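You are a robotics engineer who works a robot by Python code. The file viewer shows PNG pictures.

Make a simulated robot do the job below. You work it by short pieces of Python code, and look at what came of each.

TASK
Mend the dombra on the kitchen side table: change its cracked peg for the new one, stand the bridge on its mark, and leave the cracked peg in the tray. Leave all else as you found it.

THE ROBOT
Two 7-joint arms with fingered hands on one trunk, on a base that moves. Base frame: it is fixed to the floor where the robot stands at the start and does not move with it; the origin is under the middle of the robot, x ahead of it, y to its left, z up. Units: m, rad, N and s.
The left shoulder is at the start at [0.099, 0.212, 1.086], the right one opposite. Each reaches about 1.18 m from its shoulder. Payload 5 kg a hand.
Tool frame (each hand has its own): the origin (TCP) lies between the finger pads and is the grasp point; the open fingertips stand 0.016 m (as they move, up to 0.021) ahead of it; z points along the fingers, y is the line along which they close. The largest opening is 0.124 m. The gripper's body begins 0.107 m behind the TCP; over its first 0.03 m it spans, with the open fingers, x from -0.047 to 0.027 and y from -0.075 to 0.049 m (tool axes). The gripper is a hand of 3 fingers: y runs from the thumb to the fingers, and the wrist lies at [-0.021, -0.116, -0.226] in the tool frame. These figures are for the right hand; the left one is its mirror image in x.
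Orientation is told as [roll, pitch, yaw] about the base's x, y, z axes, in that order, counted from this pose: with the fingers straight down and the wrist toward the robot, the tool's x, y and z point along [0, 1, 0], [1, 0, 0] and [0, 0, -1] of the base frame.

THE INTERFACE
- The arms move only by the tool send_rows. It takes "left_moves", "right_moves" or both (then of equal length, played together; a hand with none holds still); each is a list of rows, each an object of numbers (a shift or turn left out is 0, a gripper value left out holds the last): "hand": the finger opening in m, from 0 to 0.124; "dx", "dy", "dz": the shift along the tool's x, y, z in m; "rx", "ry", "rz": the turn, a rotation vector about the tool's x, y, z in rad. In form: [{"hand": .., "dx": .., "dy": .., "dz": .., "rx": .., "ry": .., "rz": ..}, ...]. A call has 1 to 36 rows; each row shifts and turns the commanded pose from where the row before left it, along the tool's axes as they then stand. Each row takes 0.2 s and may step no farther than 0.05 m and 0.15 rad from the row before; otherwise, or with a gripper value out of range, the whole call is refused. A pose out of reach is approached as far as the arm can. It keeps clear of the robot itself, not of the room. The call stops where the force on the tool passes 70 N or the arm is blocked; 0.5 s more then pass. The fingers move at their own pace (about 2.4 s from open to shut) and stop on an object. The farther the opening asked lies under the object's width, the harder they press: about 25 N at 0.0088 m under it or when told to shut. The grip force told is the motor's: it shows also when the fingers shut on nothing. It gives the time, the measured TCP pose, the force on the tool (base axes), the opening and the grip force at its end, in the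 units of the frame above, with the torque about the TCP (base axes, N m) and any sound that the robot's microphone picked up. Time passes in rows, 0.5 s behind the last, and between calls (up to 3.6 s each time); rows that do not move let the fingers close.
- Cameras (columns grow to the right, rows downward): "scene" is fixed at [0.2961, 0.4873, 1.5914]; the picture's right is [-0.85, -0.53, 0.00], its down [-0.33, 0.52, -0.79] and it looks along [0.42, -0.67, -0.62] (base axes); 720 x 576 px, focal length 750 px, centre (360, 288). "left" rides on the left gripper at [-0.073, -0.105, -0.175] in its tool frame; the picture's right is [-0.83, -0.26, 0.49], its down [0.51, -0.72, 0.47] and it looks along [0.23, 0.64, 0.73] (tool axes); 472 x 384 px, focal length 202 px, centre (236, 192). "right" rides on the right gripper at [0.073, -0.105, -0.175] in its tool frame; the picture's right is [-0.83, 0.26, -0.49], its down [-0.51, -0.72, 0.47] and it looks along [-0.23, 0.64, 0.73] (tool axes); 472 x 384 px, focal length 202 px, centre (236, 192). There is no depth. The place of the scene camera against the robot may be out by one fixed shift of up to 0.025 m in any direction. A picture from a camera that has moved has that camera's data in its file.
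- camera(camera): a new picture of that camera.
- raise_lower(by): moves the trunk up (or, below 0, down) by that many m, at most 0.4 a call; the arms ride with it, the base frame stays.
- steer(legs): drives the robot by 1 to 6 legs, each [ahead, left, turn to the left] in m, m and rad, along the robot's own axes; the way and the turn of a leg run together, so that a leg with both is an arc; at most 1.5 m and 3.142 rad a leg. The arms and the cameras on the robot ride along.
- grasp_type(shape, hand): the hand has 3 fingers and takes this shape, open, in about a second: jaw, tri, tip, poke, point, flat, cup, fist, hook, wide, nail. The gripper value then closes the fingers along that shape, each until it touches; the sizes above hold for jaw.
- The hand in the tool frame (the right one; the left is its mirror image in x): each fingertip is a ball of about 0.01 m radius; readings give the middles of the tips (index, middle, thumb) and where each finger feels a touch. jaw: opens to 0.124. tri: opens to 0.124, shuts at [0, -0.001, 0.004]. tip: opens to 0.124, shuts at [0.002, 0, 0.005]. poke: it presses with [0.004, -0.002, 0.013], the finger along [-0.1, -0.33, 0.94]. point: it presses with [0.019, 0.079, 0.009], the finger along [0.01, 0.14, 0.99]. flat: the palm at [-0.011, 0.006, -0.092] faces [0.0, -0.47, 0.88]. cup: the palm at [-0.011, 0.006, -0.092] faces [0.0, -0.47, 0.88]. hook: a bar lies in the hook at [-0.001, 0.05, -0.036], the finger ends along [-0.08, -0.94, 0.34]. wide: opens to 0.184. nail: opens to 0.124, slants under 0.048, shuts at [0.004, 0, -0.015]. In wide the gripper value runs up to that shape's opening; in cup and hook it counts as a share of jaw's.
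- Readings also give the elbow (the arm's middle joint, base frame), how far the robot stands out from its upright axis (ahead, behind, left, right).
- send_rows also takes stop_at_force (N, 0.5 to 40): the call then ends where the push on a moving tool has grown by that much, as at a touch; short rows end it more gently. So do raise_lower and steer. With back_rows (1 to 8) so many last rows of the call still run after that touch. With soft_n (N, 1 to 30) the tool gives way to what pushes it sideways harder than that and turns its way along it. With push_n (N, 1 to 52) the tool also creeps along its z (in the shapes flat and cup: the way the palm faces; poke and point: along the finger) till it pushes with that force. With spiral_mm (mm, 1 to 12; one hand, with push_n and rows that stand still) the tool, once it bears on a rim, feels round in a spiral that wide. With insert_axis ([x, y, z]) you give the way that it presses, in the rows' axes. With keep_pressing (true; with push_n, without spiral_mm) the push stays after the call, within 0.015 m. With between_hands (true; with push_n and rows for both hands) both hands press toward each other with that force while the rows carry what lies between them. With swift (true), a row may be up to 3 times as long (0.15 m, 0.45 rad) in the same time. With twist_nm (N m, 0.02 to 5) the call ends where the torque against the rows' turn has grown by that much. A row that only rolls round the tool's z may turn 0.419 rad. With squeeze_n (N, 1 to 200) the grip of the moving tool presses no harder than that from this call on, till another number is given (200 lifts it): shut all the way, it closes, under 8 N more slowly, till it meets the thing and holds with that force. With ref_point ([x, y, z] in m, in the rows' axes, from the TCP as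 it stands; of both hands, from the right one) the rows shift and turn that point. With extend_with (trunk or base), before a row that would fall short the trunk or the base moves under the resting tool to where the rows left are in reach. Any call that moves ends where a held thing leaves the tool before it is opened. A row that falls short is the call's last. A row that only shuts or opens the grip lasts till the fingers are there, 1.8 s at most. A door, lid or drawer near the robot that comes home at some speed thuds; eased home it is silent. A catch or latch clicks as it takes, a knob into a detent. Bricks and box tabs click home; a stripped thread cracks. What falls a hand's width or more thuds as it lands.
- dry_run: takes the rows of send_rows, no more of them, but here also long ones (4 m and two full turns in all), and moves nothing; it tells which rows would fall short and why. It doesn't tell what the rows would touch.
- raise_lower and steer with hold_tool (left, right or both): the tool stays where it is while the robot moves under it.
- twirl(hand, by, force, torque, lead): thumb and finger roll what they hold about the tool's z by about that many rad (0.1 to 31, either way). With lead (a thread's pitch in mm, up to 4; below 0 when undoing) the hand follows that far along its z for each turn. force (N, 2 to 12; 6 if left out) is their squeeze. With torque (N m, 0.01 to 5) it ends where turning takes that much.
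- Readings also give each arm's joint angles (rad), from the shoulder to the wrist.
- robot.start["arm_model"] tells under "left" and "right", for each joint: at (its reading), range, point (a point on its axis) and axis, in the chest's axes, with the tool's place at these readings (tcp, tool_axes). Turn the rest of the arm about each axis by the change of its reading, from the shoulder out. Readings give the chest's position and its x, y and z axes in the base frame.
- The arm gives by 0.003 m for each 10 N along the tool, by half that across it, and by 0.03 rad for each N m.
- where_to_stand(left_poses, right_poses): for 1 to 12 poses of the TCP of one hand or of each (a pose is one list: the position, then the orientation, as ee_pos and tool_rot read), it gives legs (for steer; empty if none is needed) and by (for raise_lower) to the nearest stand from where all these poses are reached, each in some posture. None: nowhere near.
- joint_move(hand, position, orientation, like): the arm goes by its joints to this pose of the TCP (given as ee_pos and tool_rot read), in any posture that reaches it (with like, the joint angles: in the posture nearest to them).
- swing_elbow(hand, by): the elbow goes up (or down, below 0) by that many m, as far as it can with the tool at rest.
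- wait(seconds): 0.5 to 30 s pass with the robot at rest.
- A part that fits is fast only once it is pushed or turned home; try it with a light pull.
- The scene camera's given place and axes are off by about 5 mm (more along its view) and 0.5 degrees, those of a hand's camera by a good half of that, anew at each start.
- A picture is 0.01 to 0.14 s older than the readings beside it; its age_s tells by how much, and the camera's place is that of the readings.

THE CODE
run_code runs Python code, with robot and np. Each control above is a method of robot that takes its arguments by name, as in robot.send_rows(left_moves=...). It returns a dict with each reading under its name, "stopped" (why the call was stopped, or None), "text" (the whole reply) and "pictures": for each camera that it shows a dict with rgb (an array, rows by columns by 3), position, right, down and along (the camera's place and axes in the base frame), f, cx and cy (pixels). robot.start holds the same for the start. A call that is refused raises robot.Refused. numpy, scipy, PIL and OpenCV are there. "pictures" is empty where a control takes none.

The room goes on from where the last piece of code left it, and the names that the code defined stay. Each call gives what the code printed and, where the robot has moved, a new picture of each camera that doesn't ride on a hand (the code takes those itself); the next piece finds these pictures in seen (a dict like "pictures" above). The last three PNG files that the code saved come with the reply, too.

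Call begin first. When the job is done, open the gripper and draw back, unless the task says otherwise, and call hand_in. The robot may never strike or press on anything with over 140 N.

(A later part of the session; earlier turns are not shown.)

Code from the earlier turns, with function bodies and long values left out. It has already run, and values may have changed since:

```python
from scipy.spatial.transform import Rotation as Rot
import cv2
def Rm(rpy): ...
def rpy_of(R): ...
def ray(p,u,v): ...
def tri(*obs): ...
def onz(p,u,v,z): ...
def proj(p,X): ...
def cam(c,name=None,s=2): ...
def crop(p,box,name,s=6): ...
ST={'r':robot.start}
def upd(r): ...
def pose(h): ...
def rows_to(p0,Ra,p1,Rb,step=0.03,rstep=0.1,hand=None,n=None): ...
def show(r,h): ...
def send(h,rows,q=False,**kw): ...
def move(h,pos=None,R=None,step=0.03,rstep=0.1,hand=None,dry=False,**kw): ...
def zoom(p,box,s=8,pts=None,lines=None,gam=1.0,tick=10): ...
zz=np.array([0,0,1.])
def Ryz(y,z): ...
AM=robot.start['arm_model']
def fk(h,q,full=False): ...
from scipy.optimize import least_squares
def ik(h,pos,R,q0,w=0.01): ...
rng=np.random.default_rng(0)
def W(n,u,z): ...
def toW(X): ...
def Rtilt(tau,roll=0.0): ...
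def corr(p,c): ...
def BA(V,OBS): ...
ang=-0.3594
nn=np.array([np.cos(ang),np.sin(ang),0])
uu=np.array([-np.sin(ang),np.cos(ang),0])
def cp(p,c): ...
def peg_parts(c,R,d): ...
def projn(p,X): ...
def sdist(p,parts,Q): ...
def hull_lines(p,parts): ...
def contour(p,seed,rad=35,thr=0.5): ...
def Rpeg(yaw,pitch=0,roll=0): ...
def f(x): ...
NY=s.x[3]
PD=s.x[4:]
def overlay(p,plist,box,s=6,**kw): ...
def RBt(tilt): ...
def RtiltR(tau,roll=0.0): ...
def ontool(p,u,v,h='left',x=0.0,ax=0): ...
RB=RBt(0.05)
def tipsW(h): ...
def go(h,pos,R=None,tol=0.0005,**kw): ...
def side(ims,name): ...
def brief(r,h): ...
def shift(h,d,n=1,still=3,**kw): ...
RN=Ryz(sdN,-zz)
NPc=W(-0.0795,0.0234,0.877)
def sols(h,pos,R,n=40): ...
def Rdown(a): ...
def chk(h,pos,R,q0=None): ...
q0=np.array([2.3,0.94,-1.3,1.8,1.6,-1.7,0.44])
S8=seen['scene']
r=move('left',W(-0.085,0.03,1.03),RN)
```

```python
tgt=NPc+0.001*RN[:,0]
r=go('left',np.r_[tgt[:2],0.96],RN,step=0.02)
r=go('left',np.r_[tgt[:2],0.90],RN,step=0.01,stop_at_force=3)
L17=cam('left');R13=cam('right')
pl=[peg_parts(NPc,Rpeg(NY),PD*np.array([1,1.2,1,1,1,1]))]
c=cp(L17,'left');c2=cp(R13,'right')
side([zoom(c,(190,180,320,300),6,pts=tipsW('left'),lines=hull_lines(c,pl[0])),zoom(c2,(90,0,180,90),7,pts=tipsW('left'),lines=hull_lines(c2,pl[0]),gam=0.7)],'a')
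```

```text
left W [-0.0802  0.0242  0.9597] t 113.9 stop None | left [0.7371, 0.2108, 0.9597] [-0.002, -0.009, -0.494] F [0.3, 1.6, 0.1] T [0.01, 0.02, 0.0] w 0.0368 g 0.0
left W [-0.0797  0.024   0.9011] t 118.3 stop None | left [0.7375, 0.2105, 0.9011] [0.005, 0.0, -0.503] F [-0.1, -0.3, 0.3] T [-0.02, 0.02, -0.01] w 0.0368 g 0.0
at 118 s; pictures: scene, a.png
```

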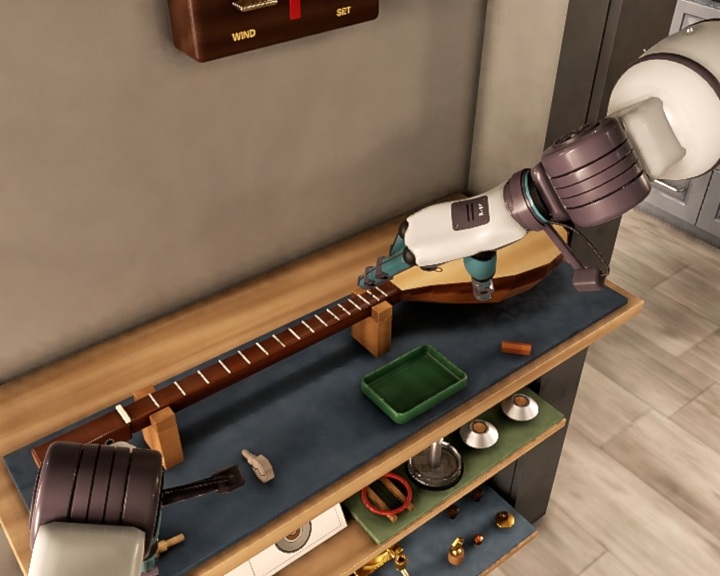

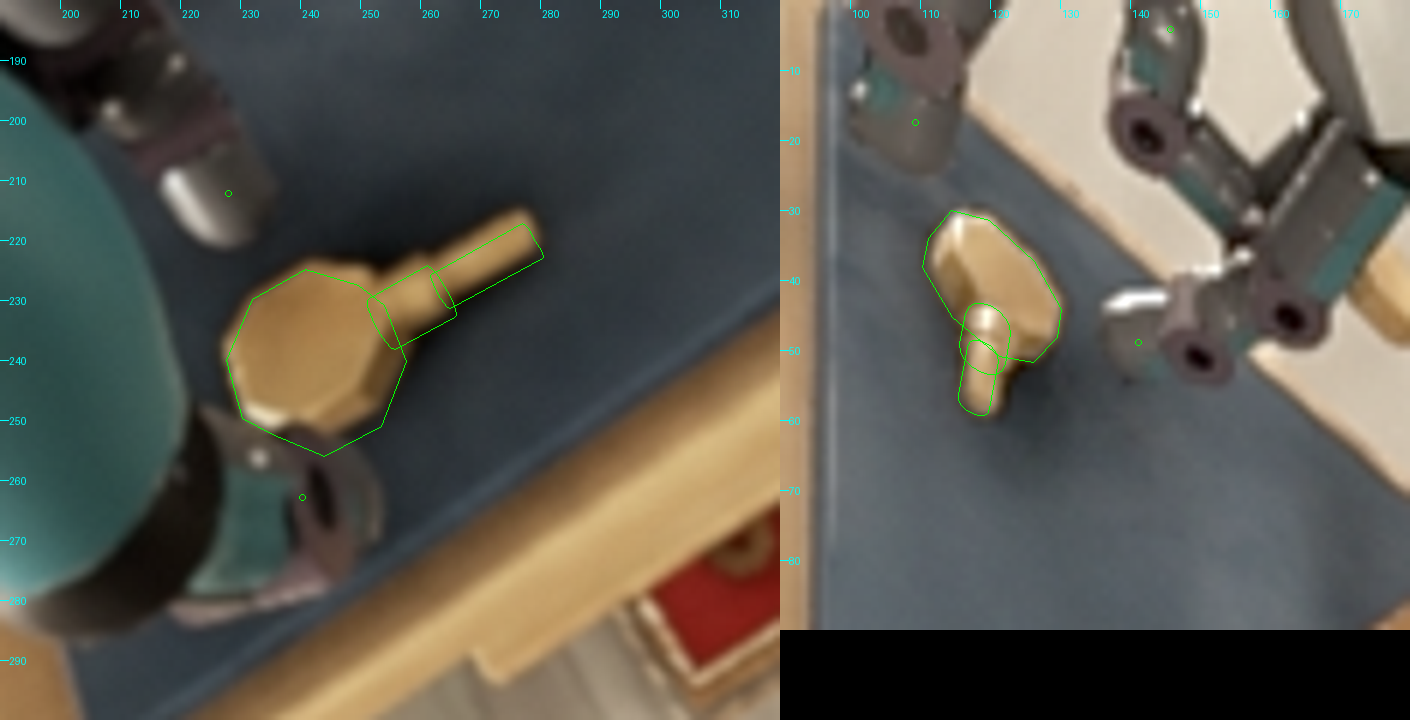

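```python
r=shift('left',-0.011*zz+0.0006*nn,4,still=2,stop_at_force=2.5)
r=shift('left',-0.010*zz,10,still=2,stop_at_force=2.0)
r=upd(robot.wait(seconds=0.6));brief(r,'left')
L18=cam('left');R14=cam('right')
side([zoom(L18,(190,180,320,300),6),zoom(R14,(90,0,180,90),7,gam=0.7)],'a')
```

```text
t 121.8 None W [-0.0796  0.0242  0.8894] Fnuz [-0.2  0.2 -0.2] Tnuz [-0.01  0.02  0.03] w 0.0368 g 0.1 None []
t 122.9 stopped in row 3 (left hand): the force on the tool changed by as much as was asked; the commanded pose now lies on the row's line, as far along as the tool got W [-0.0797  0.0243  0.8889] Fnuz [0.4 0.7 0.1] Tnuz [0.02 0.06 0.02] w 0.0434 g 0.1 None []
t 123.6 None W [-0.0796  0.0242  0.8892] Fnuz [ 0.2 -0.5  0. ] Tnuz [ 0.02  0.01 -0.02] w 0.0443 g 0.1 None []
at 124 s; pictures: scene, a.png
```

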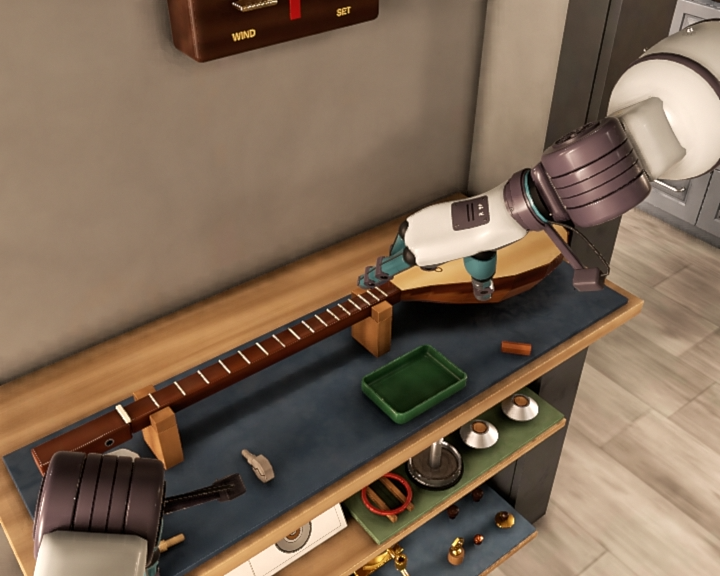

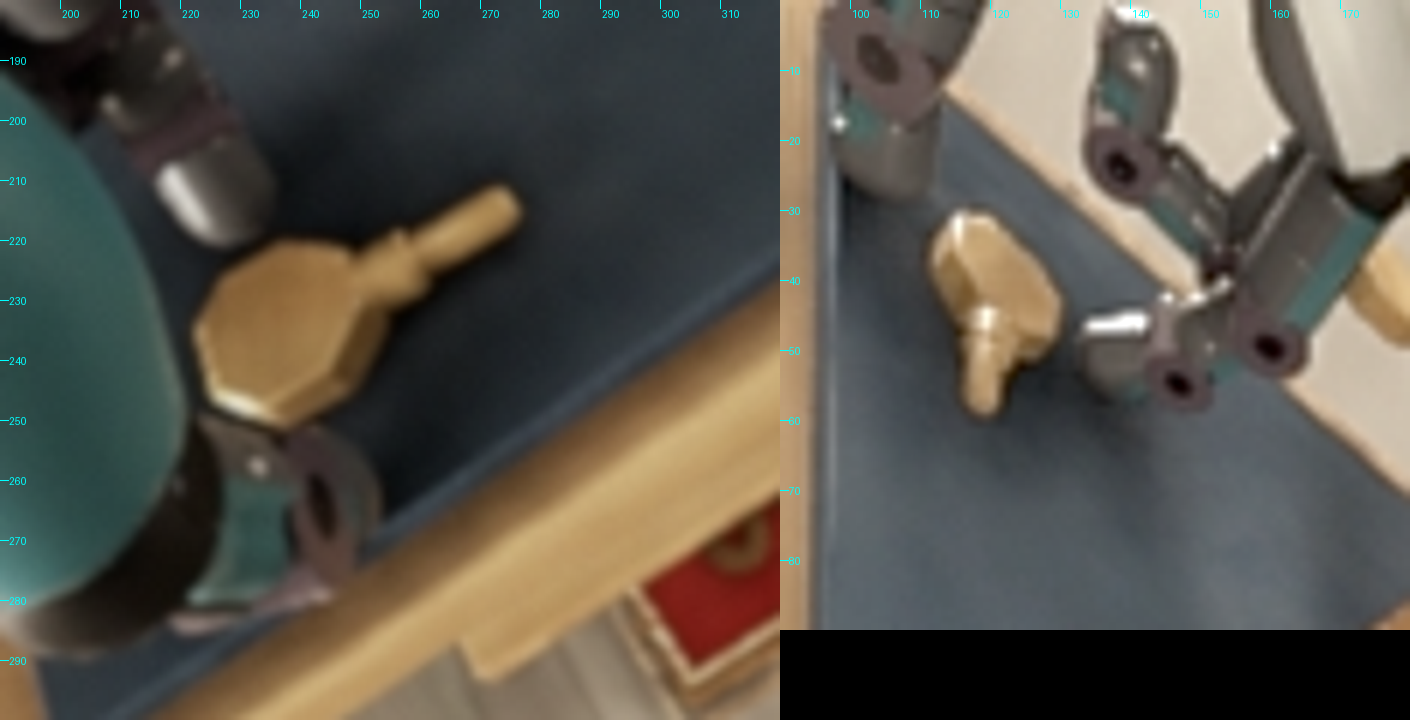

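```python
print(ST['r']['left_fingertips'])
for i in range(6):
    r=shift('left',-0.0015*zz,1,still=4,stop_at_force=5)
    if r['stopped'] or r['left_mean force'][2]>1.2: break
print(r['left_fingertips'])
L18=cam('left');R14=cam('right')
side([zoom(L18,(190,180,320,300),6),zoom(R14,(90,0,180,90),7,gam=0.7)],'a')
```

```text
[[-0.001, 0.0305, 0.0049], [0.0129, -0.0039, -0.0569], [0.0002, -0.0326, 0.0029]]
t 126.9 None W [-0.0794  0.0234  0.8881] Fnuz [-0.3 -0.1  1.7] Tnuz [-0.05 -0.05  0.01] w 0.0424 g 0.0 [[-0.0054, 0.033, 0.0169], None, None] []
[[-0.001, 0.0305, 0.0049], [0.0129, -0.0039, -0.0569], [0.0002, -0.0326, 0.0029]]
at 127 s; pictures: scene, a.png
```

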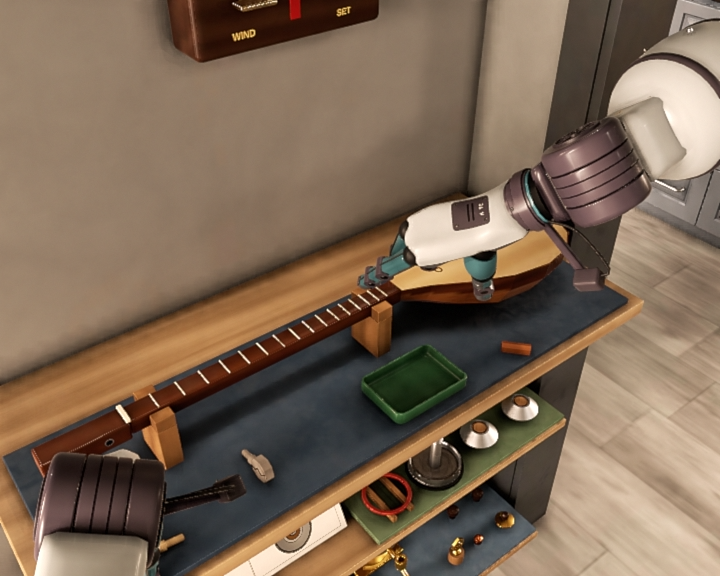

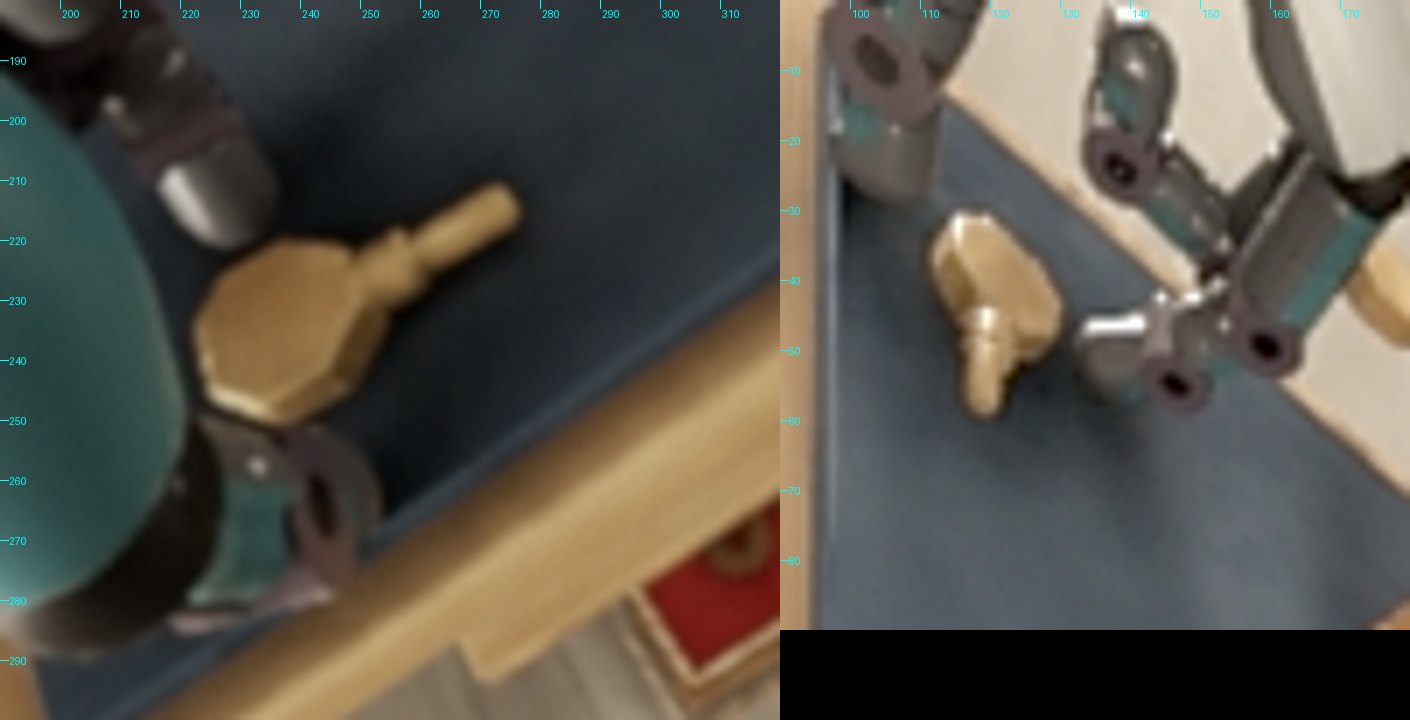

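```python
r=shift('left',0.03*zz-0.002*nn,3,still=0)
r=go('left',W(-0.09,0.024,1.0),RN)
r=upd(robot.grasp_type(shape='nail',hand='left'));print(r['left_fingertips'],r['left_width'])
r=send('left',[{'hand':0.04},{},{},{},{}],q=True);print(r['left_fingertips'],r['left_width'])
r=go('left',np.r_[tgt[:2],0.93],RN,step=0.01,stop_at_force=4);print(r['left_fingertips'],r['left_width'])
L18=cam('left');R14=cam('right')
side([zoom(cp(L18,'left'),(180,170,310,300),6,pts=tipsW('left')),zoom(cp(R14,'right'),(90,0,200,90),7,gam=0.7,pts=tipsW('left'))],'a')
```

```text
t 130.0 None W [-0.0814  0.0235  0.9174] Fnuz [ 0.5  0.5 -0.3] Tnuz [0.03 0.02 0.02] w 0.043 g 0.1 None []
left W [-0.088   0.0237  1.    ] t 132.2 stop None | left [0.7296, 0.2131, 1.0] [-0.002, 0.001, -0.493] F [-1.4, 0.3, 0.0] T [-0.05, 0.0, 0.0] w 0.043 g 0.1
[[-0.0003, 0.0699, 0.0027], [0.0129, -0.0039, -0.0569], [-0.0002, -0.071, 0.0029]] 0.1171
[[-0.0036, 0.0296, -0.0138], [0.0129, -0.0039, -0.0569], [-0.0028, -0.0303, -0.0162]] 0.0393
left W [-0.0792  0.0254  0.931 ] t 140.6 stop None | left [0.7384, 0.2116, 0.931] [-0.004, 0.0, -0.492] F [0.7, -0.1, -0.4] T [-0.01, -0.01, 0.0] w 0.0393 g 0.0
[[-0.0036, 0.0296, -0.0138], [0.0129, -0.0039, -0.0569], [-0.0028, -0.0303, -0.0162]] 0.0393
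at 141 s; pictures: scene, a.png
```

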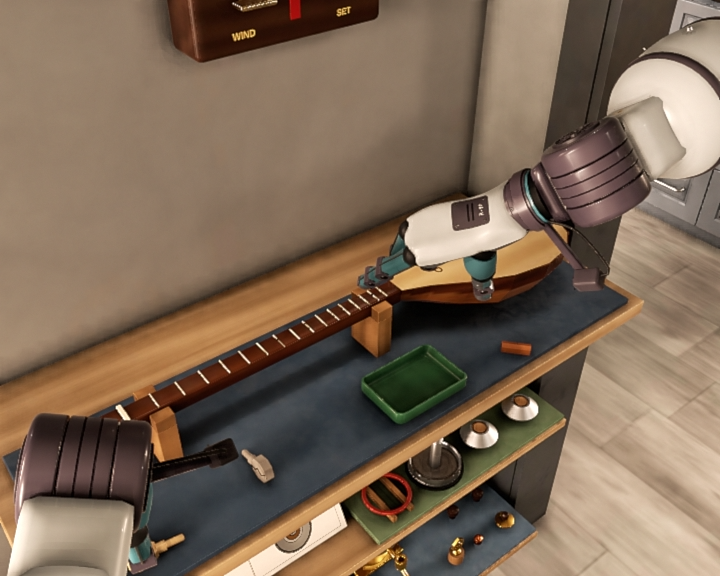

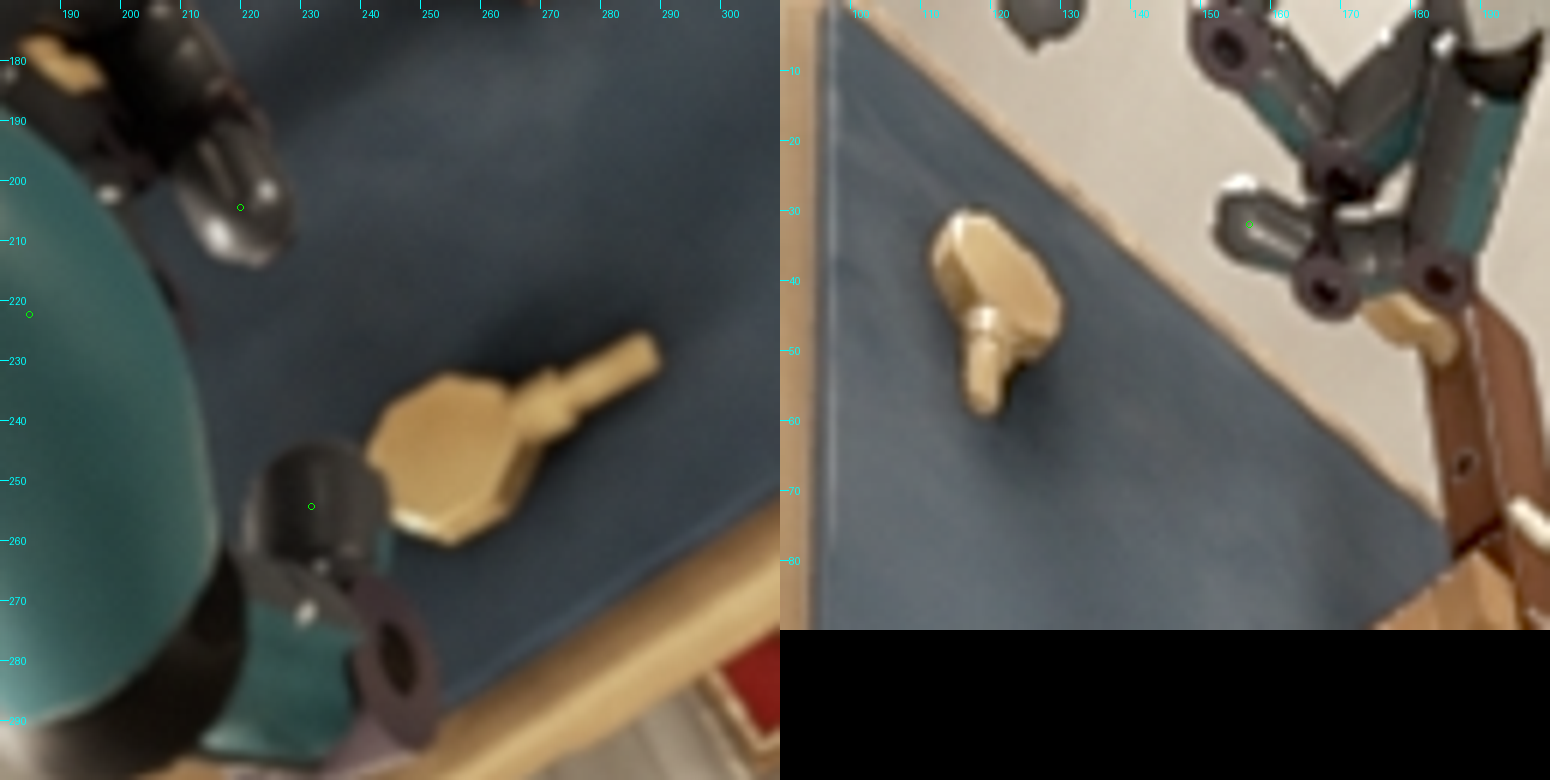

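```python
tgt=NPc+0.0007*nn+0.0032*RN[:,0]
r=go('left',np.r_[tgt[:2],0.878],RN,step=0.008,stop_at_force=4)
for i in range(12):
    r=shift('left',-0.0015*zz,1,still=4,stop_at_force=5)
    if r['stopped'] or r['left_mean force'][2]>1.0: break
L18=cam('left');R14=cam('right')
side([zoom(cp(L18,'left'),(180,170,310,300),6,pts=tipsW('left')),zoom(cp(R14,'right'),(90,0,200,90),7,gam=0.7,pts=tipsW('left'))],'a')
```

```text
left W [-0.0778  0.027   0.8793] t 146.8 stop None | left [0.7403, 0.2126, 0.8793] [-0.001, 0.003, -0.491] F [0.1, 1.6, -0.4] T [-0.02, -0.03, -0.01] w 0.0393 g 0.1
t 148.0 None W [-0.0773  0.0256  0.8777] Fnuz [ 0.1 -0.2 -0.3] Tnuz [-0.    0.01 -0.02] w 0.0393 g 0.2 None []
t 149.2 None W [-0.0778  0.0273  0.8749] Fnuz [ 0.2  0.1 -0.2] Tnuz [ 0.01 -0.02 -0.02] w 0.0393 g 0.1 None []
t 150.4 None W [-0.0767  0.027   0.8749] Fnuz [0.1 0.4 0.2] Tnuz [-0.01 -0.03  0.05] w 0.0393 g 0.1 None []
t 151.6 None W [-0.0781  0.0266  0.8728] Fnuz [-0.1 -0.2  0. ] Tnuz [-0.02  0.02 -0.01] w 0.0393 g 0.1 None []
t 152.8 None W [-0.0763  0.0248  0.8724] Fnuz [ 0.   0.1 -0.1] Tnuz [ 0.02 -0.   -0.01] w 0.0393 g 0.0 None []
t 154.0 None W [-0.077   0.026   0.8716] Fnuz [ 0.  -0.3  0.1] Tnuz [-0.03 -0.    0.  ] w 0.0393 g 0.1 None []
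t 155.2 None W [-0.079   0.0272  0.8691] Fnuz [-0.2 -0.   0.2] Tnuz [-0.    0.01  0.  ] w 0.0393 g 0.1 None []
t 156.4 None W [-0.0779  0.0256  0.868 ] Fnuz [ 0.1 -0.3  0.5] Tnuz [-0.02 -0.04  0.  ] w 0.04 g 0.1 [[-0.0083, 0.0251, -0.0037], None, None] []
t 157.7 None W [-0.077   0.0261  0.8678] Fnuz [0.1 0.6 2.7] Tnuz [-0.03 -0.06  0.04] w 0.0408 g 0.1 [[-0.009, 0.0243, -0.0044], None, None] []
at 158 s; pictures: scene, a.png
```

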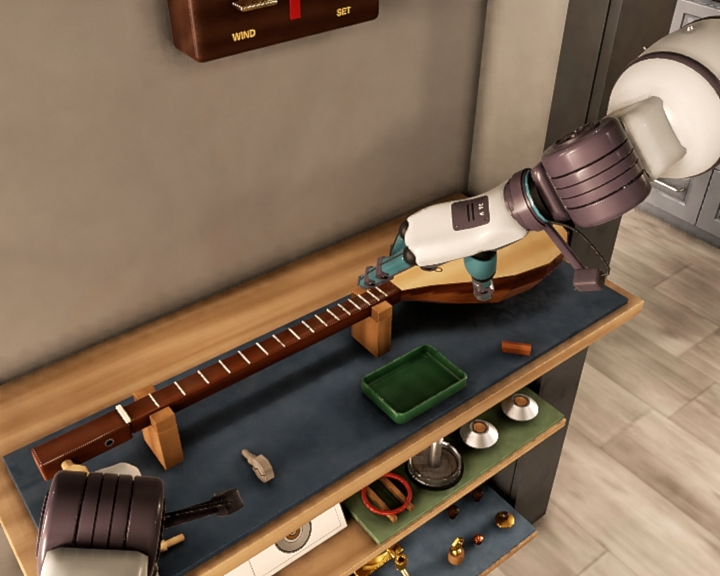

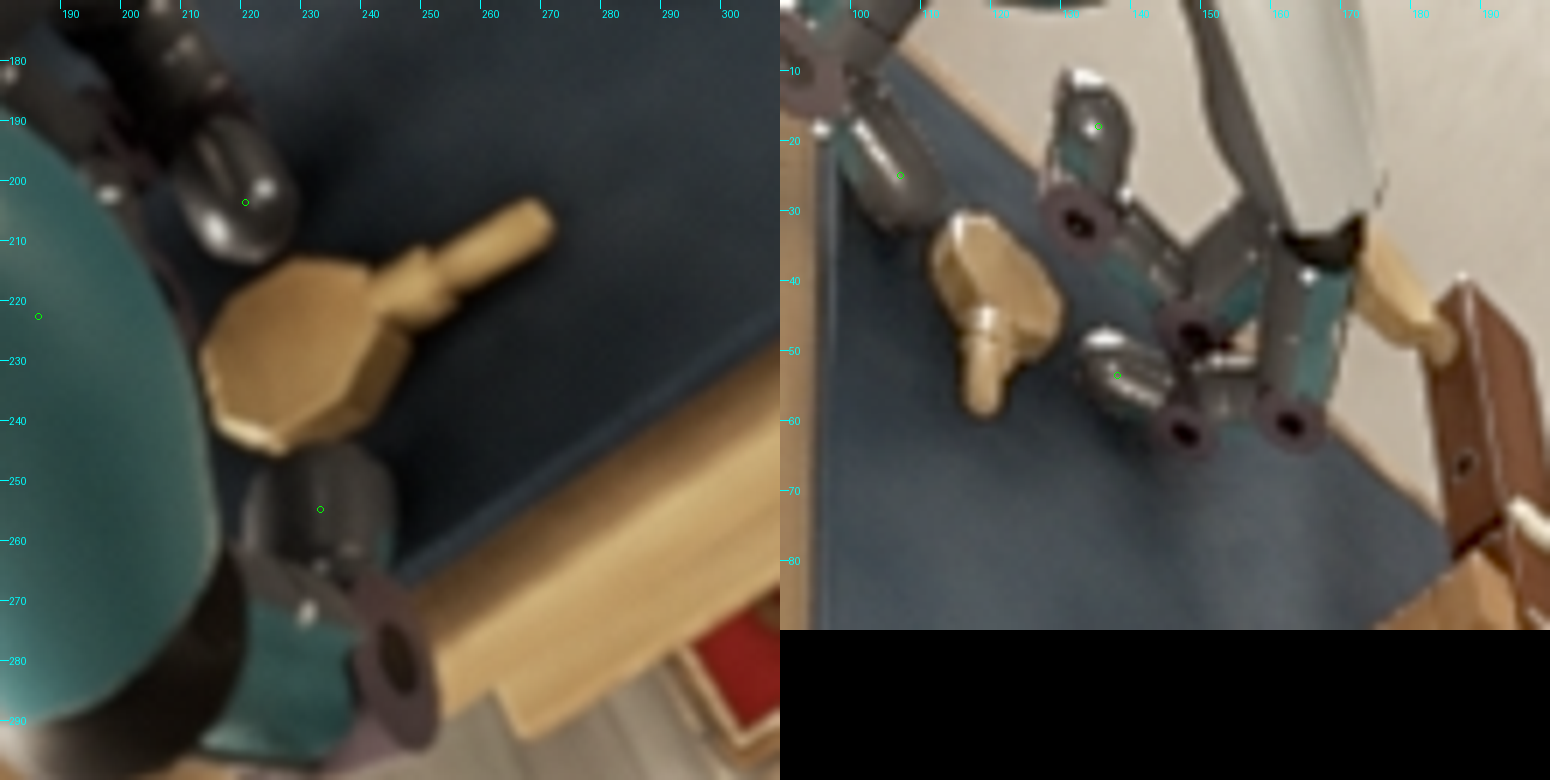

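```python
r=send('left',[{'hand':0.0},{},{}],q=True,squeeze_n=5,push_n=2.5);brief(r,'left');print(r['left_fingertips'])
L19=cam('left');R15=cam('right')
side([zoom(cp(L19,'left'),(180,170,310,300),6,pts=tipsW('left')),zoom(cp(R15,'right'),(90,0,200,90),7,gam=0.7,pts=tipsW('left'))],'a')
```

```text
t 161.6 None W [-0.0771  0.0264  0.8676] Fnuz [0.6 0.2 1.6] Tnuz [-0.01  0.03 -0.02] w 0.0245 g 4.8 [[-0.0049, 0.0126, -0.014], None, [-0.0033, -0.015, -0.0171]] []
[[-0.0052, 0.0205, -0.0146], [0.0128, -0.0045, -0.0638], [-0.0031, -0.0235, -0.0161]]
at 162 s; pictures: scene, a.png
```

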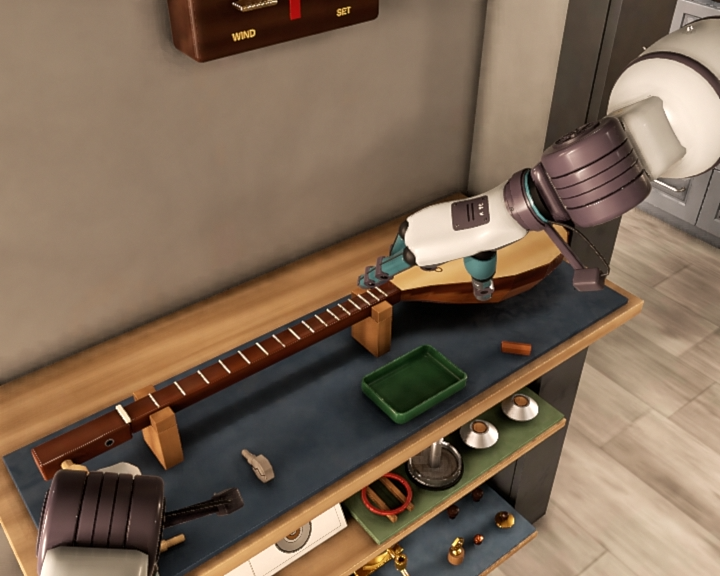

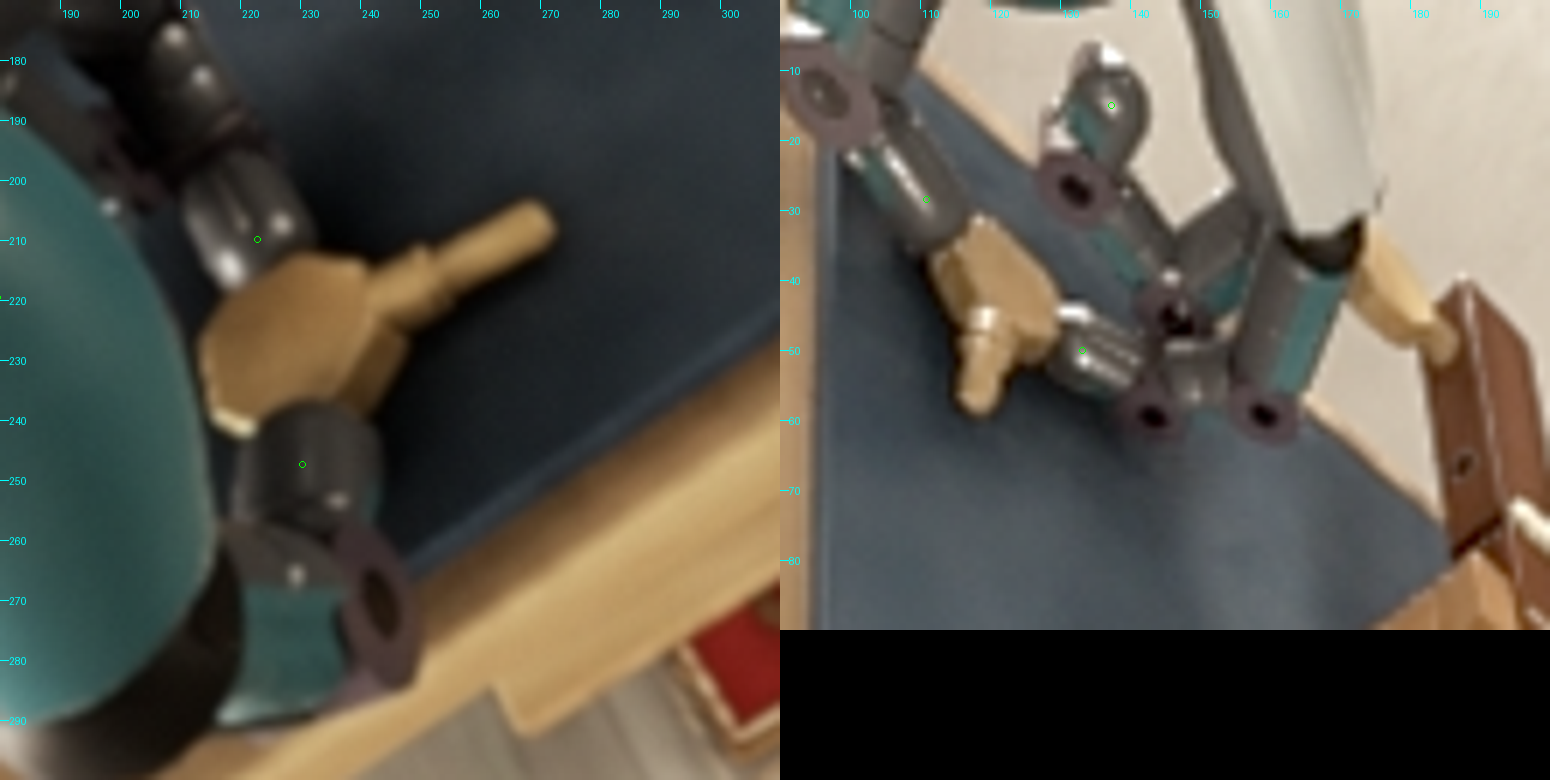

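```python
r=shift('left',0.010*zz,2,still=3);print(r['left_fingertips'])
L20=cam('left');R16=cam('right')
side([zoom(cp(L20,'left'),(180,170,310,300),6,pts=tipsW('left')),zoom(cp(R16,'right'),(90,0,200,90),7,gam=0.7,pts=tipsW('left'))],'a')
```

```text
t 164.8 None W [-0.0776  0.0263  0.8765] Fnuz [ 0.2  0.1 -0.2] Tnuz [-0.02 -0.02  0.  ] w 0.023 g 5.2 [[-0.0055, 0.0136, -0.0148], None, [-0.0028, -0.0157, -0.0163]] []
[[-0.0044, 0.0199, -0.0136], [0.0132, -0.0028, -0.0691], [-0.0037, -0.0241, -0.0158]]
at 165 s; pictures: scene, a.png
```

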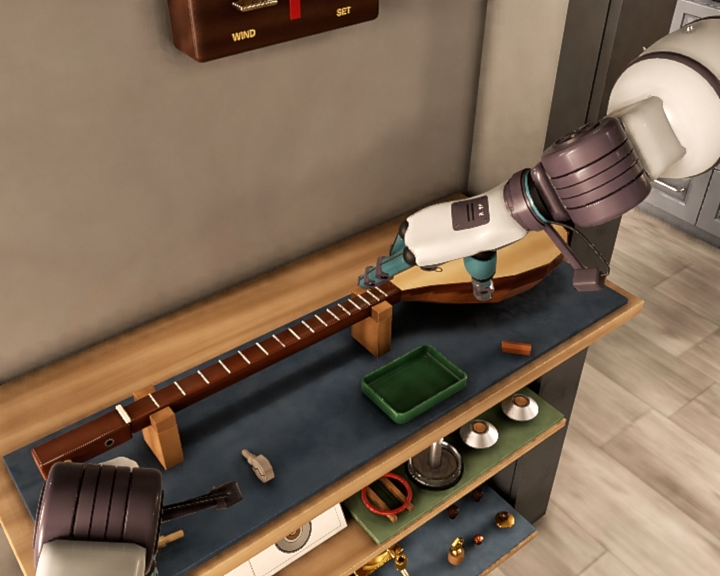

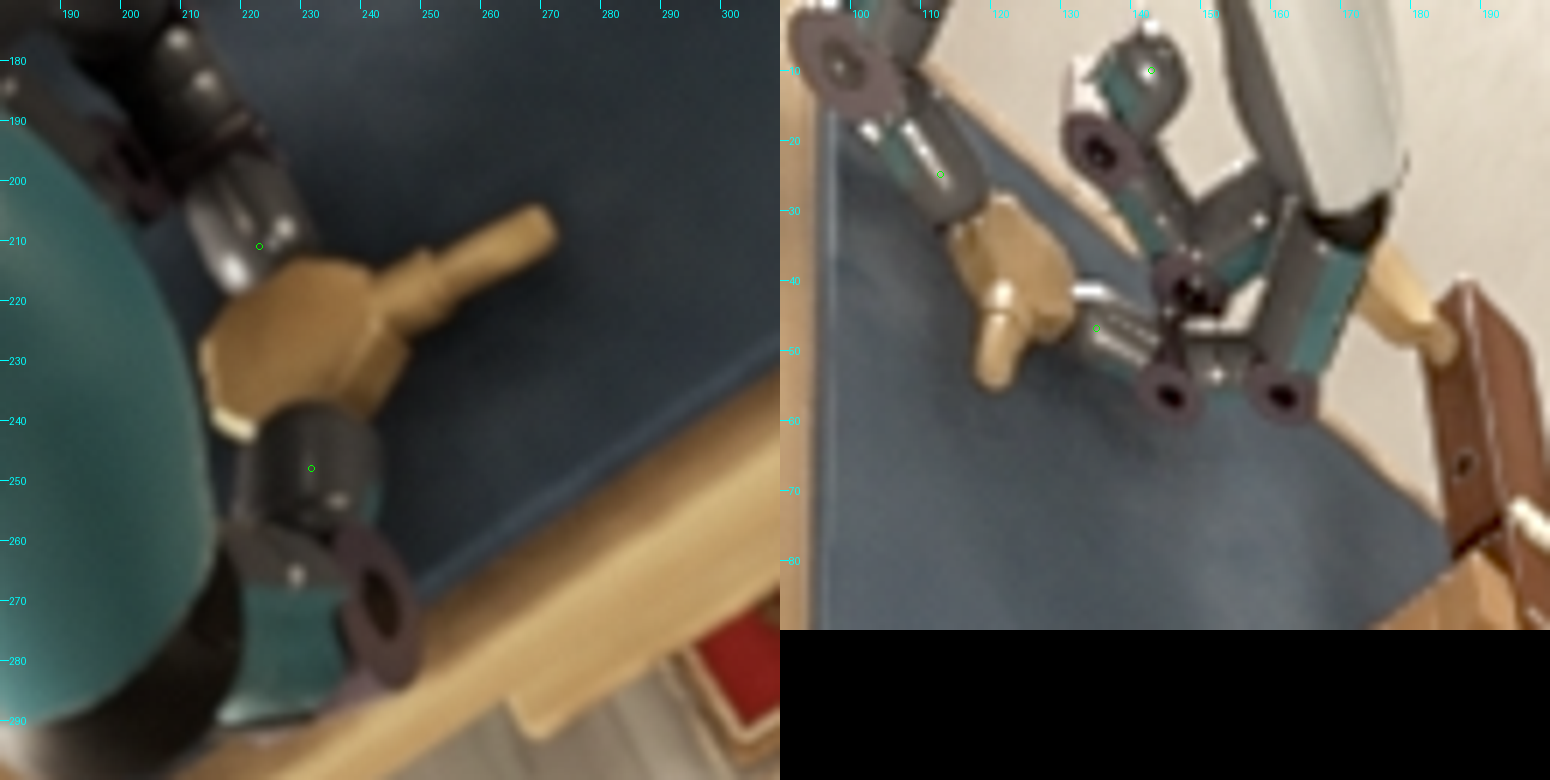

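```python
r=move('right',W(-0.06,-0.47,1.06),Rdown(0.7));print(r['right_joint angles'],toW(r['right_elbow']))
r=shift('left',0.042*zz-0.008*nn,6,still=0)
r=move('left',W(-0.085,-0.10,0.919),Rdown(0.0),step=0.015,stop_at_force=5);brief(r,'left')
r=move('left',W(-0.075,-0.225,0.919),Rdown(0.5),step=0.015,rstep=0.06,stop_at_force=5);brief(r,'left');print(r['left_joint angles'],toW(r['left_elbow']))
L21=cam('left','l21');R17=cam('right','r17')
```

```text
t 168.6 stop None | right [0.5809, -0.2582, 1.0597] [-0.002, -0.001, 0.344] F [-0.6, -0.8, 0.1] T [0.0, -0.03, -0.02] w 0.1165 g 0.0
    left_touch [[-0.0054, 0.0131, -0.015], None, [-0.0026, -0.0149, -0.0159]]
[0.084, 1.874, 0.96, 2.304, 1.628, -1.157, 0.691] [-0.271  -0.9776  1.2237]
t 170.3 None W [-0.0849  0.0255  0.9192] Fnuz [ 0.4 -0.8  0. ] Tnuz [-0.01  0.02  0.02] w 0.0227 g 5.0 [[-0.0054, 0.0133, -0.0153], None, [-0.0031, -0.0143, -0.0159]] []
t 175.8 stop None | left [0.6891, 0.0963, 0.9195] [-0.003, -0.004, -0.354] F [0.2, 0.0, -0.1] T [0.01, -0.02, 0.02] w 0.0227 g 4.8
    left_touch [[-0.0046, 0.0123, -0.0157], None, [-0.0032, -0.0155, -0.0164]]
t 175.8 None W [-0.0848 -0.0999  0.9195] Fnuz [ 0.2  0.1 -0.1] Tnuz [ 0.02 -0.02  0.02] w 0.0227 g 4.8 [[-0.0046, 0.0123, -0.0157], None, [-0.0032, -0.0155, -0.0164]] []
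t 181.4 stop None | left [0.6538, -0.0241, 0.9162] [0.004, 0.0, 0.135] F [0.3, 0.4, 0.0] T [0.02, 0.0, 0.02] w 0.0227 g 4.6
    left_touch [[-0.0049, 0.013, -0.0152], None, [-0.003, -0.0148, -0.0167]]
t 181.4 None W [-0.0755 -0.225   0.9162] Fnuz [0.1 0.5 0. ] Tnuz [0.02 0.01 0.02] w 0.0227 g 4.6 [[-0.0049, 0.013, -0.0152], None, [-0.003, -0.0148, -0.0167]] []
[2.159, 0.518, -1.389, 2.159, 0.974, -1.822, 1.641] [-0.3445  0.1466  1.075 ]
at 182 s; pictures: scene, l21.png, r17.png
```

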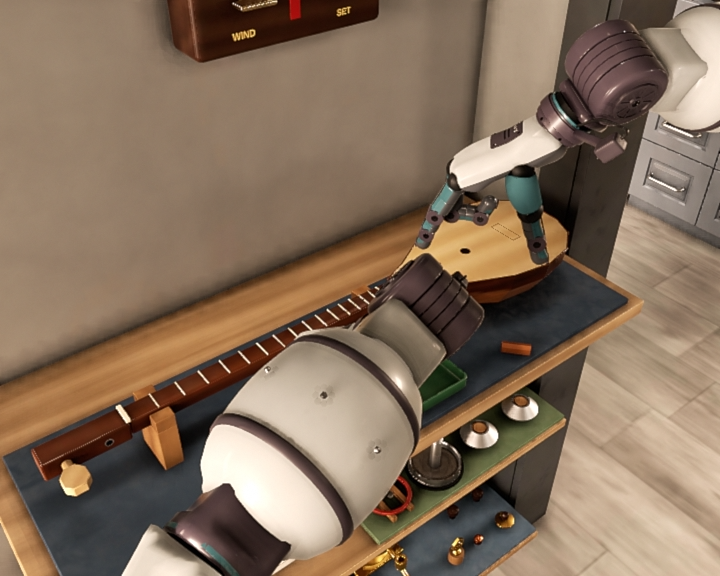

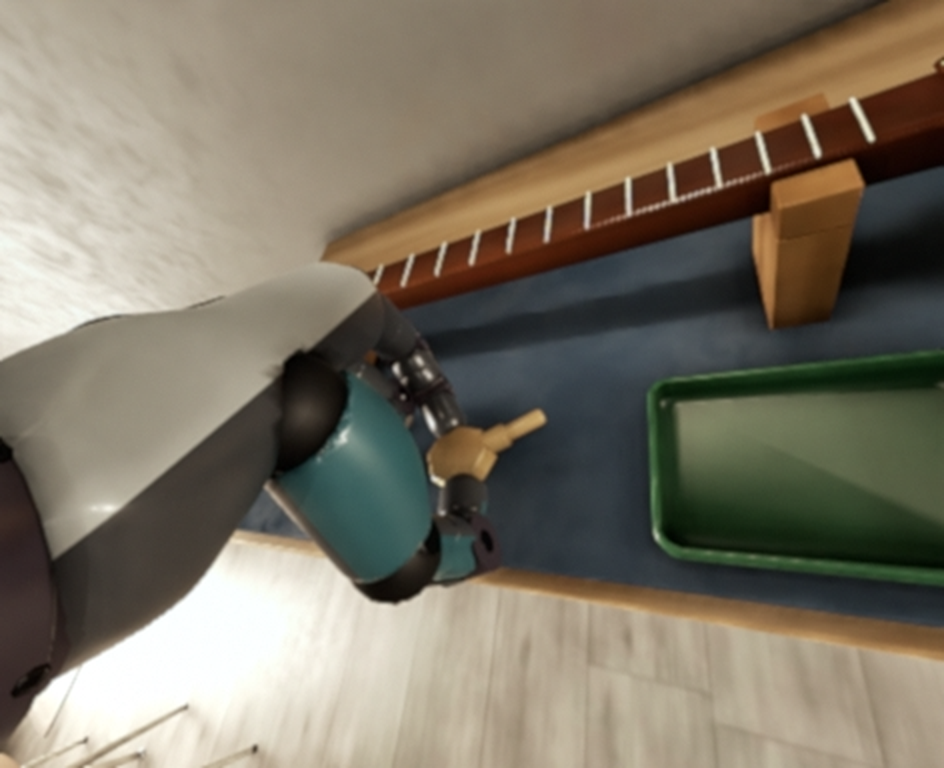

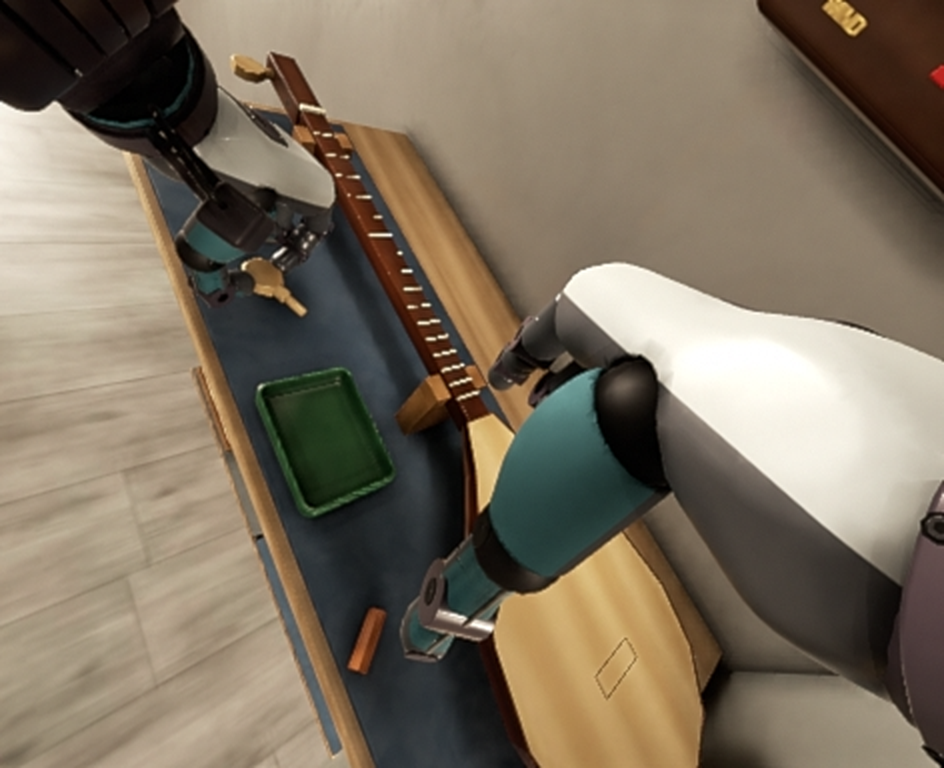

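```python
r=go('left',W(-0.070,-0.228,0.876),Rdown(0.5),step=0.008,stop_at_force=4,tol=0.002)
for i in range(10):
    r=shift('left',-0.0015*zz,1,still=3,stop_at_force=4)
    if r['stopped'] or r['left_mean force'][2]>0.7 or r['left_ee_pos'][2]<0.867: break
r=send('left',[{'hand':0.04},{},{},{}],q=True);brief(r,'left')
P,R=pose('left');guess=P+R@np.array([-0.0037,-0.001,0]);guess[2]=0.877;gy=np.arctan2(-R[1,0],-R[0,0])
r=shift('left',0.06*zz,6,still=0)
L22=cam('left');R18=cam('right')
r=move('left',W(-0.09,-0.10,1.02),Rdown(0.0))
L23=cam('left')
r=move('left',W(-0.10,0.10,1.03),Rdown(-0.3));print(r['left_joint angles'])
S9=cam('scene');R19=cam('right')
```

```text
left W [-0.0689 -0.2284  0.8781] t 187.4 stop None | left [0.6588, -0.0296, 0.8781] [-0.002, -0.004, 0.143] F [-0.3, 0.0, 0.1] T [0.03, 0.0, -0.03] w 0.0227 g 5.3
    left_touch [[-0.0054, 0.0134, -0.016], None, [-0.0038, -0.0152, -0.0164]]
t 188.4 None W [-0.0692 -0.2286  0.8761] Fnuz [-0.2  0.  -0.3] Tnuz [0.   0.02 0.  ] w 0.0227 g 5.0 [[-0.0057, 0.0128, -0.0147], None, [-0.0033, -0.0154, -0.0163]] []
t 189.4 None W [-0.0688 -0.2277  0.8752] Fnuz [-0.2 -0.2 -0. ] Tnuz [ 0.01 -0.02  0.01] w 0.0227 g 4.5 [[-0.005, 0.0128, -0.0148], None, [-0.0027, -0.015, -0.0159]] []
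t 190.4 None W [-0.07   -0.227   0.8741] Fnuz [ 0.2 -0.2  0.1] Tnuz [-0.   -0.02  0.  ] w 0.0227 g 4.8 [[-0.0055, 0.0128, -0.0146], None, [-0.0026, -0.0152, -0.0159]] []
t 191.4 None W [-0.0692 -0.2291  0.8728] Fnuz [ 0.3 -0.1 -0. ] Tnuz [0.02 0.01 0.03] w 0.0227 g 4.6 [[-0.0055, 0.0126, -0.0153], None, [-0.0027, -0.0153, -0.0158]] []
t 192.4 None W [-0.068  -0.2287  0.8705] Fnuz [-0.3  0.4 -0.2] Tnuz [-0.    0.01  0.01] w 0.0227 g 5.1 [[-0.0052, 0.0127, -0.0155], None, [-0.0025, -0.0154, -0.0168]] []
t 193.4 None W [-0.0691 -0.2289  0.8684] Fnuz [ 0.3 -0.3  0.1] Tnuz [-0.01 -0.   -0.01] w 0.0227 g 5.1 [[-0.0051, 0.0131, -0.0157], None, [-0.0031, -0.0149, -0.016]] []
t 194.4 None W [-0.0694 -0.2286  0.8689] Fnuz [-0.3 -0.2  0. ] Tnuz [-0.01 -0.    0.01] w 0.0227 g 5.1 [[-0.0047, 0.0125, -0.0153], None, [-0.0031, -0.0159, -0.0159]] []
t 195.4 None W [-0.0698 -0.2281  0.8666] Fnuz [0.4 0.2 1.2] Tnuz [ 0.01 -0.03  0.  ] w 0.0231 g 5.4 [[-0.0051, 0.0126, -0.0126], None, [-0.0034, -0.0156, -0.0164]] []
t 197.6 None W [-0.0696 -0.2278  0.8661] Fnuz [ 0.1 -0.1  2.2] Tnuz [ 0.   -0.01  0.  ] w 0.0412 g 0.1 [[-0.0085, 0.024, -0.0049], None, None] []
t 199.3 None W [-0.0705 -0.2279  0.9252] Fnuz [-0.8 -0.3  1.2] Tnuz [-0.01  0.03  0.01] w 0.0397 g 0.0 None []
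t 201.2 stop None | left [0.6864, 0.0975, 1.0203] [0.0, 0.002, -0.362] F [0.1, -0.2, 0.2] T [0.02, -0.03, 0.01] w 0.0397 g 0.1
t 203.3 stop None | left [0.747, 0.2888, 1.0301] [-0.004, -0.001, -0.66] F [-0.2, -0.2, 0.6] T [0.01, 0.01, -0.02] w 0.0397 g 0.0
[2.14, 1.11, -1.136, 1.836, 1.606, -1.302, 0.075]
at 203 s; pictures: scene
```

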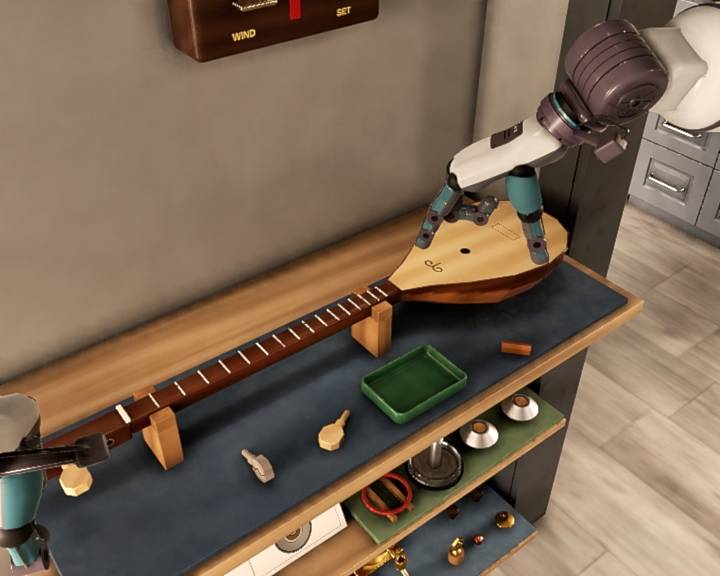

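```python
def peg_parts(c,R,d):
    a,t,lc,rc,ls,rs=d[:6];el=d[6] if len(d)>6 else 1.0
    th=np.arange(8)*np.pi/4+np.pi/8;rv=a/np.cos(np.pi/8)
    head=np.array([[el*rv*np.cos(x),rv*np.sin(x),s*t] for s in(1,-1) for x in th])
    ph=np.arange(16)*np.pi/8
    col=np.array([[x,rc*np.cos(p),rc*np.sin(p)] for x in(a,lc) for p in ph])
    sh=np.array([[x,rs*np.cos(p),rs*np.sin(p)] for x in(lc,ls) for p in ph])
    return [P@R.T+c for P in(head,col,sh)]
def contour2(p,seed,rad=40,thr=0.45):
    x0,y0=max(int(seed[0]-rad),0),max(int(seed[1]-rad),0)
    a=p['rgb'][y0:y0+2*rad,x0:x0+2*rad].astype(float)
    g=cv2.resize(a[...,0]-a[...,2],None,fx=6,fy=6,interpolation=cv2.INTER_CUBIC)
    sx,sy=int((seed[0]-x0)*6),int((seed[1]-y0)*6)
    fg=np.median(g[sy-12:sy+12,sx-12:sx+12])*0.85;bg=np.percentile(g,25)
    m=(g>bg+thr*(fg-bg)).astype(np.uint8);n,lab=cv2.connectedComponents(m)
    cs,_=cv2.findContours((lab==lab[sy,sx]).astype(np.uint8),cv2.RETR_EXTERNAL,cv2.CHAIN_APPROX_NONE)
    c=max(cs,key=len)[::4,0,:];return (c+0.5)/6+[x0,y0]
cs=[cp(L22,'left'),cp(L23,'left'),cp(S9,'scene'),cp(R19,'right')]
vs=[(c,contour2(c,proj(c,guess),46)) for c in cs]
def f(x): 
    parts=peg_parts(x[:3],Rpeg(x[3]),x[4:]);return np.concatenate([sdist(p,parts,Q) for p,Q in vs])
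s=least_squares(f,np.r_[guess,gy,PD,1.1],loss='soft_l1',f_scale=0.5,x_scale=0.001)
NP2=s.x[:3];NY2=s.x[3];PD=s.x[4:];print(toW(guess),gy-ang,'fit',toW(NP2),NY2-ang,PD.round(4),np.std(s.fun))
ims=[]
for c in cs:
    q=proj(c,NP2).astype(int);ims.append(overlay(c,[peg_parts(NP2,Rpeg(NY2),PD)],(q[0]-25,q[1]-35,q[0]+45,q[1]+35),5))
side(ims,'a')
```

```text
[-0.0687 -0.2315  0.877 ] -1.0684043267842298 fit [-0.0688 -0.2328  0.879 ] -1.115012819390676 [0.0148 0.0041 0.0272 0.0062 0.0465 0.0042 1.1975] 0.6636494512982256
at 203 s; pictures: a.png
```

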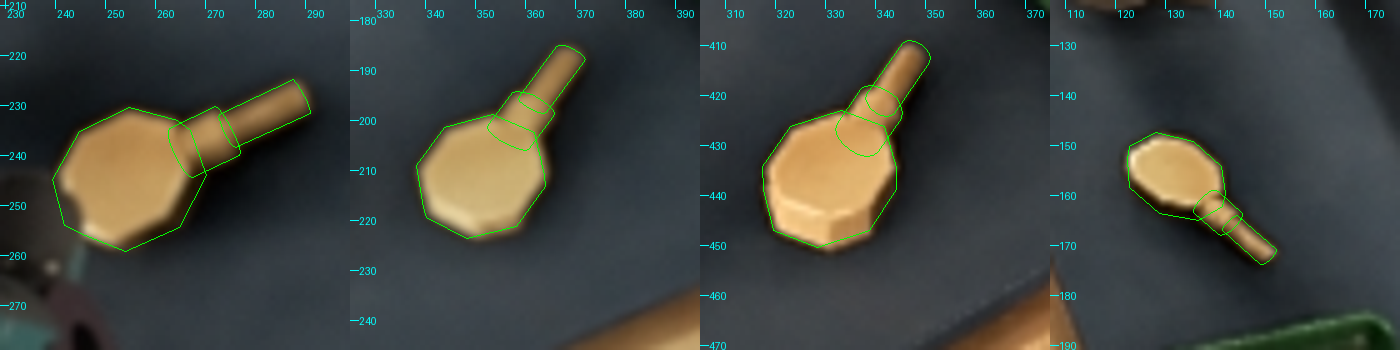

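```python
PD=np.array([0.0143,0.0058,0.0275,0.0057,0.047,0.004,1.18])
r=upd(robot.grasp_type(shape='nail',hand='right'))
r=send('right',[{'hand':0.04},{},{},{},{}],q=True);print(r['right_fingertips'],r['right_width'])
ax2=np.array([np.cos(NY2),np.sin(NY2),0]);aR=NY2-ang+np.pi/2
RR2=Rdown(aR)@Rot.from_rotvec([-0.04,0,0]).as_matrix()
tgt=np.r_[NP2[:2],0.882]-RR2@np.array([0.0035,0,-0.015])+0.0005*ax2;print(toW(tgt))
move('right',tgt+0.09*zz,RR2,dry=True)
chk('right',tgt,RR2)
```

```text
[[0.0039, 0.0295, -0.0151], [-0.0128, -0.0038, -0.057], [0.0026, -0.0315, -0.017]] 0.0404
[-0.0665 -0.2362  0.867 ]
every row is in reach
right fingertips at the last pose, as now bent (base frame): [[0.688, -0.03, 0.972], [0.655, -0.05, 1.013], [0.628, -0.037, 0.972]]
right [-0.0665 -0.2362  0.867 ] [-0.52  2.47  1.1   2.26  0.97 -1.19  1.67] 0.0 elb [-0.09 -0.72  1.24] wr [-0.17 -0.31  1.09]
at 210 s; pictures: scene
```

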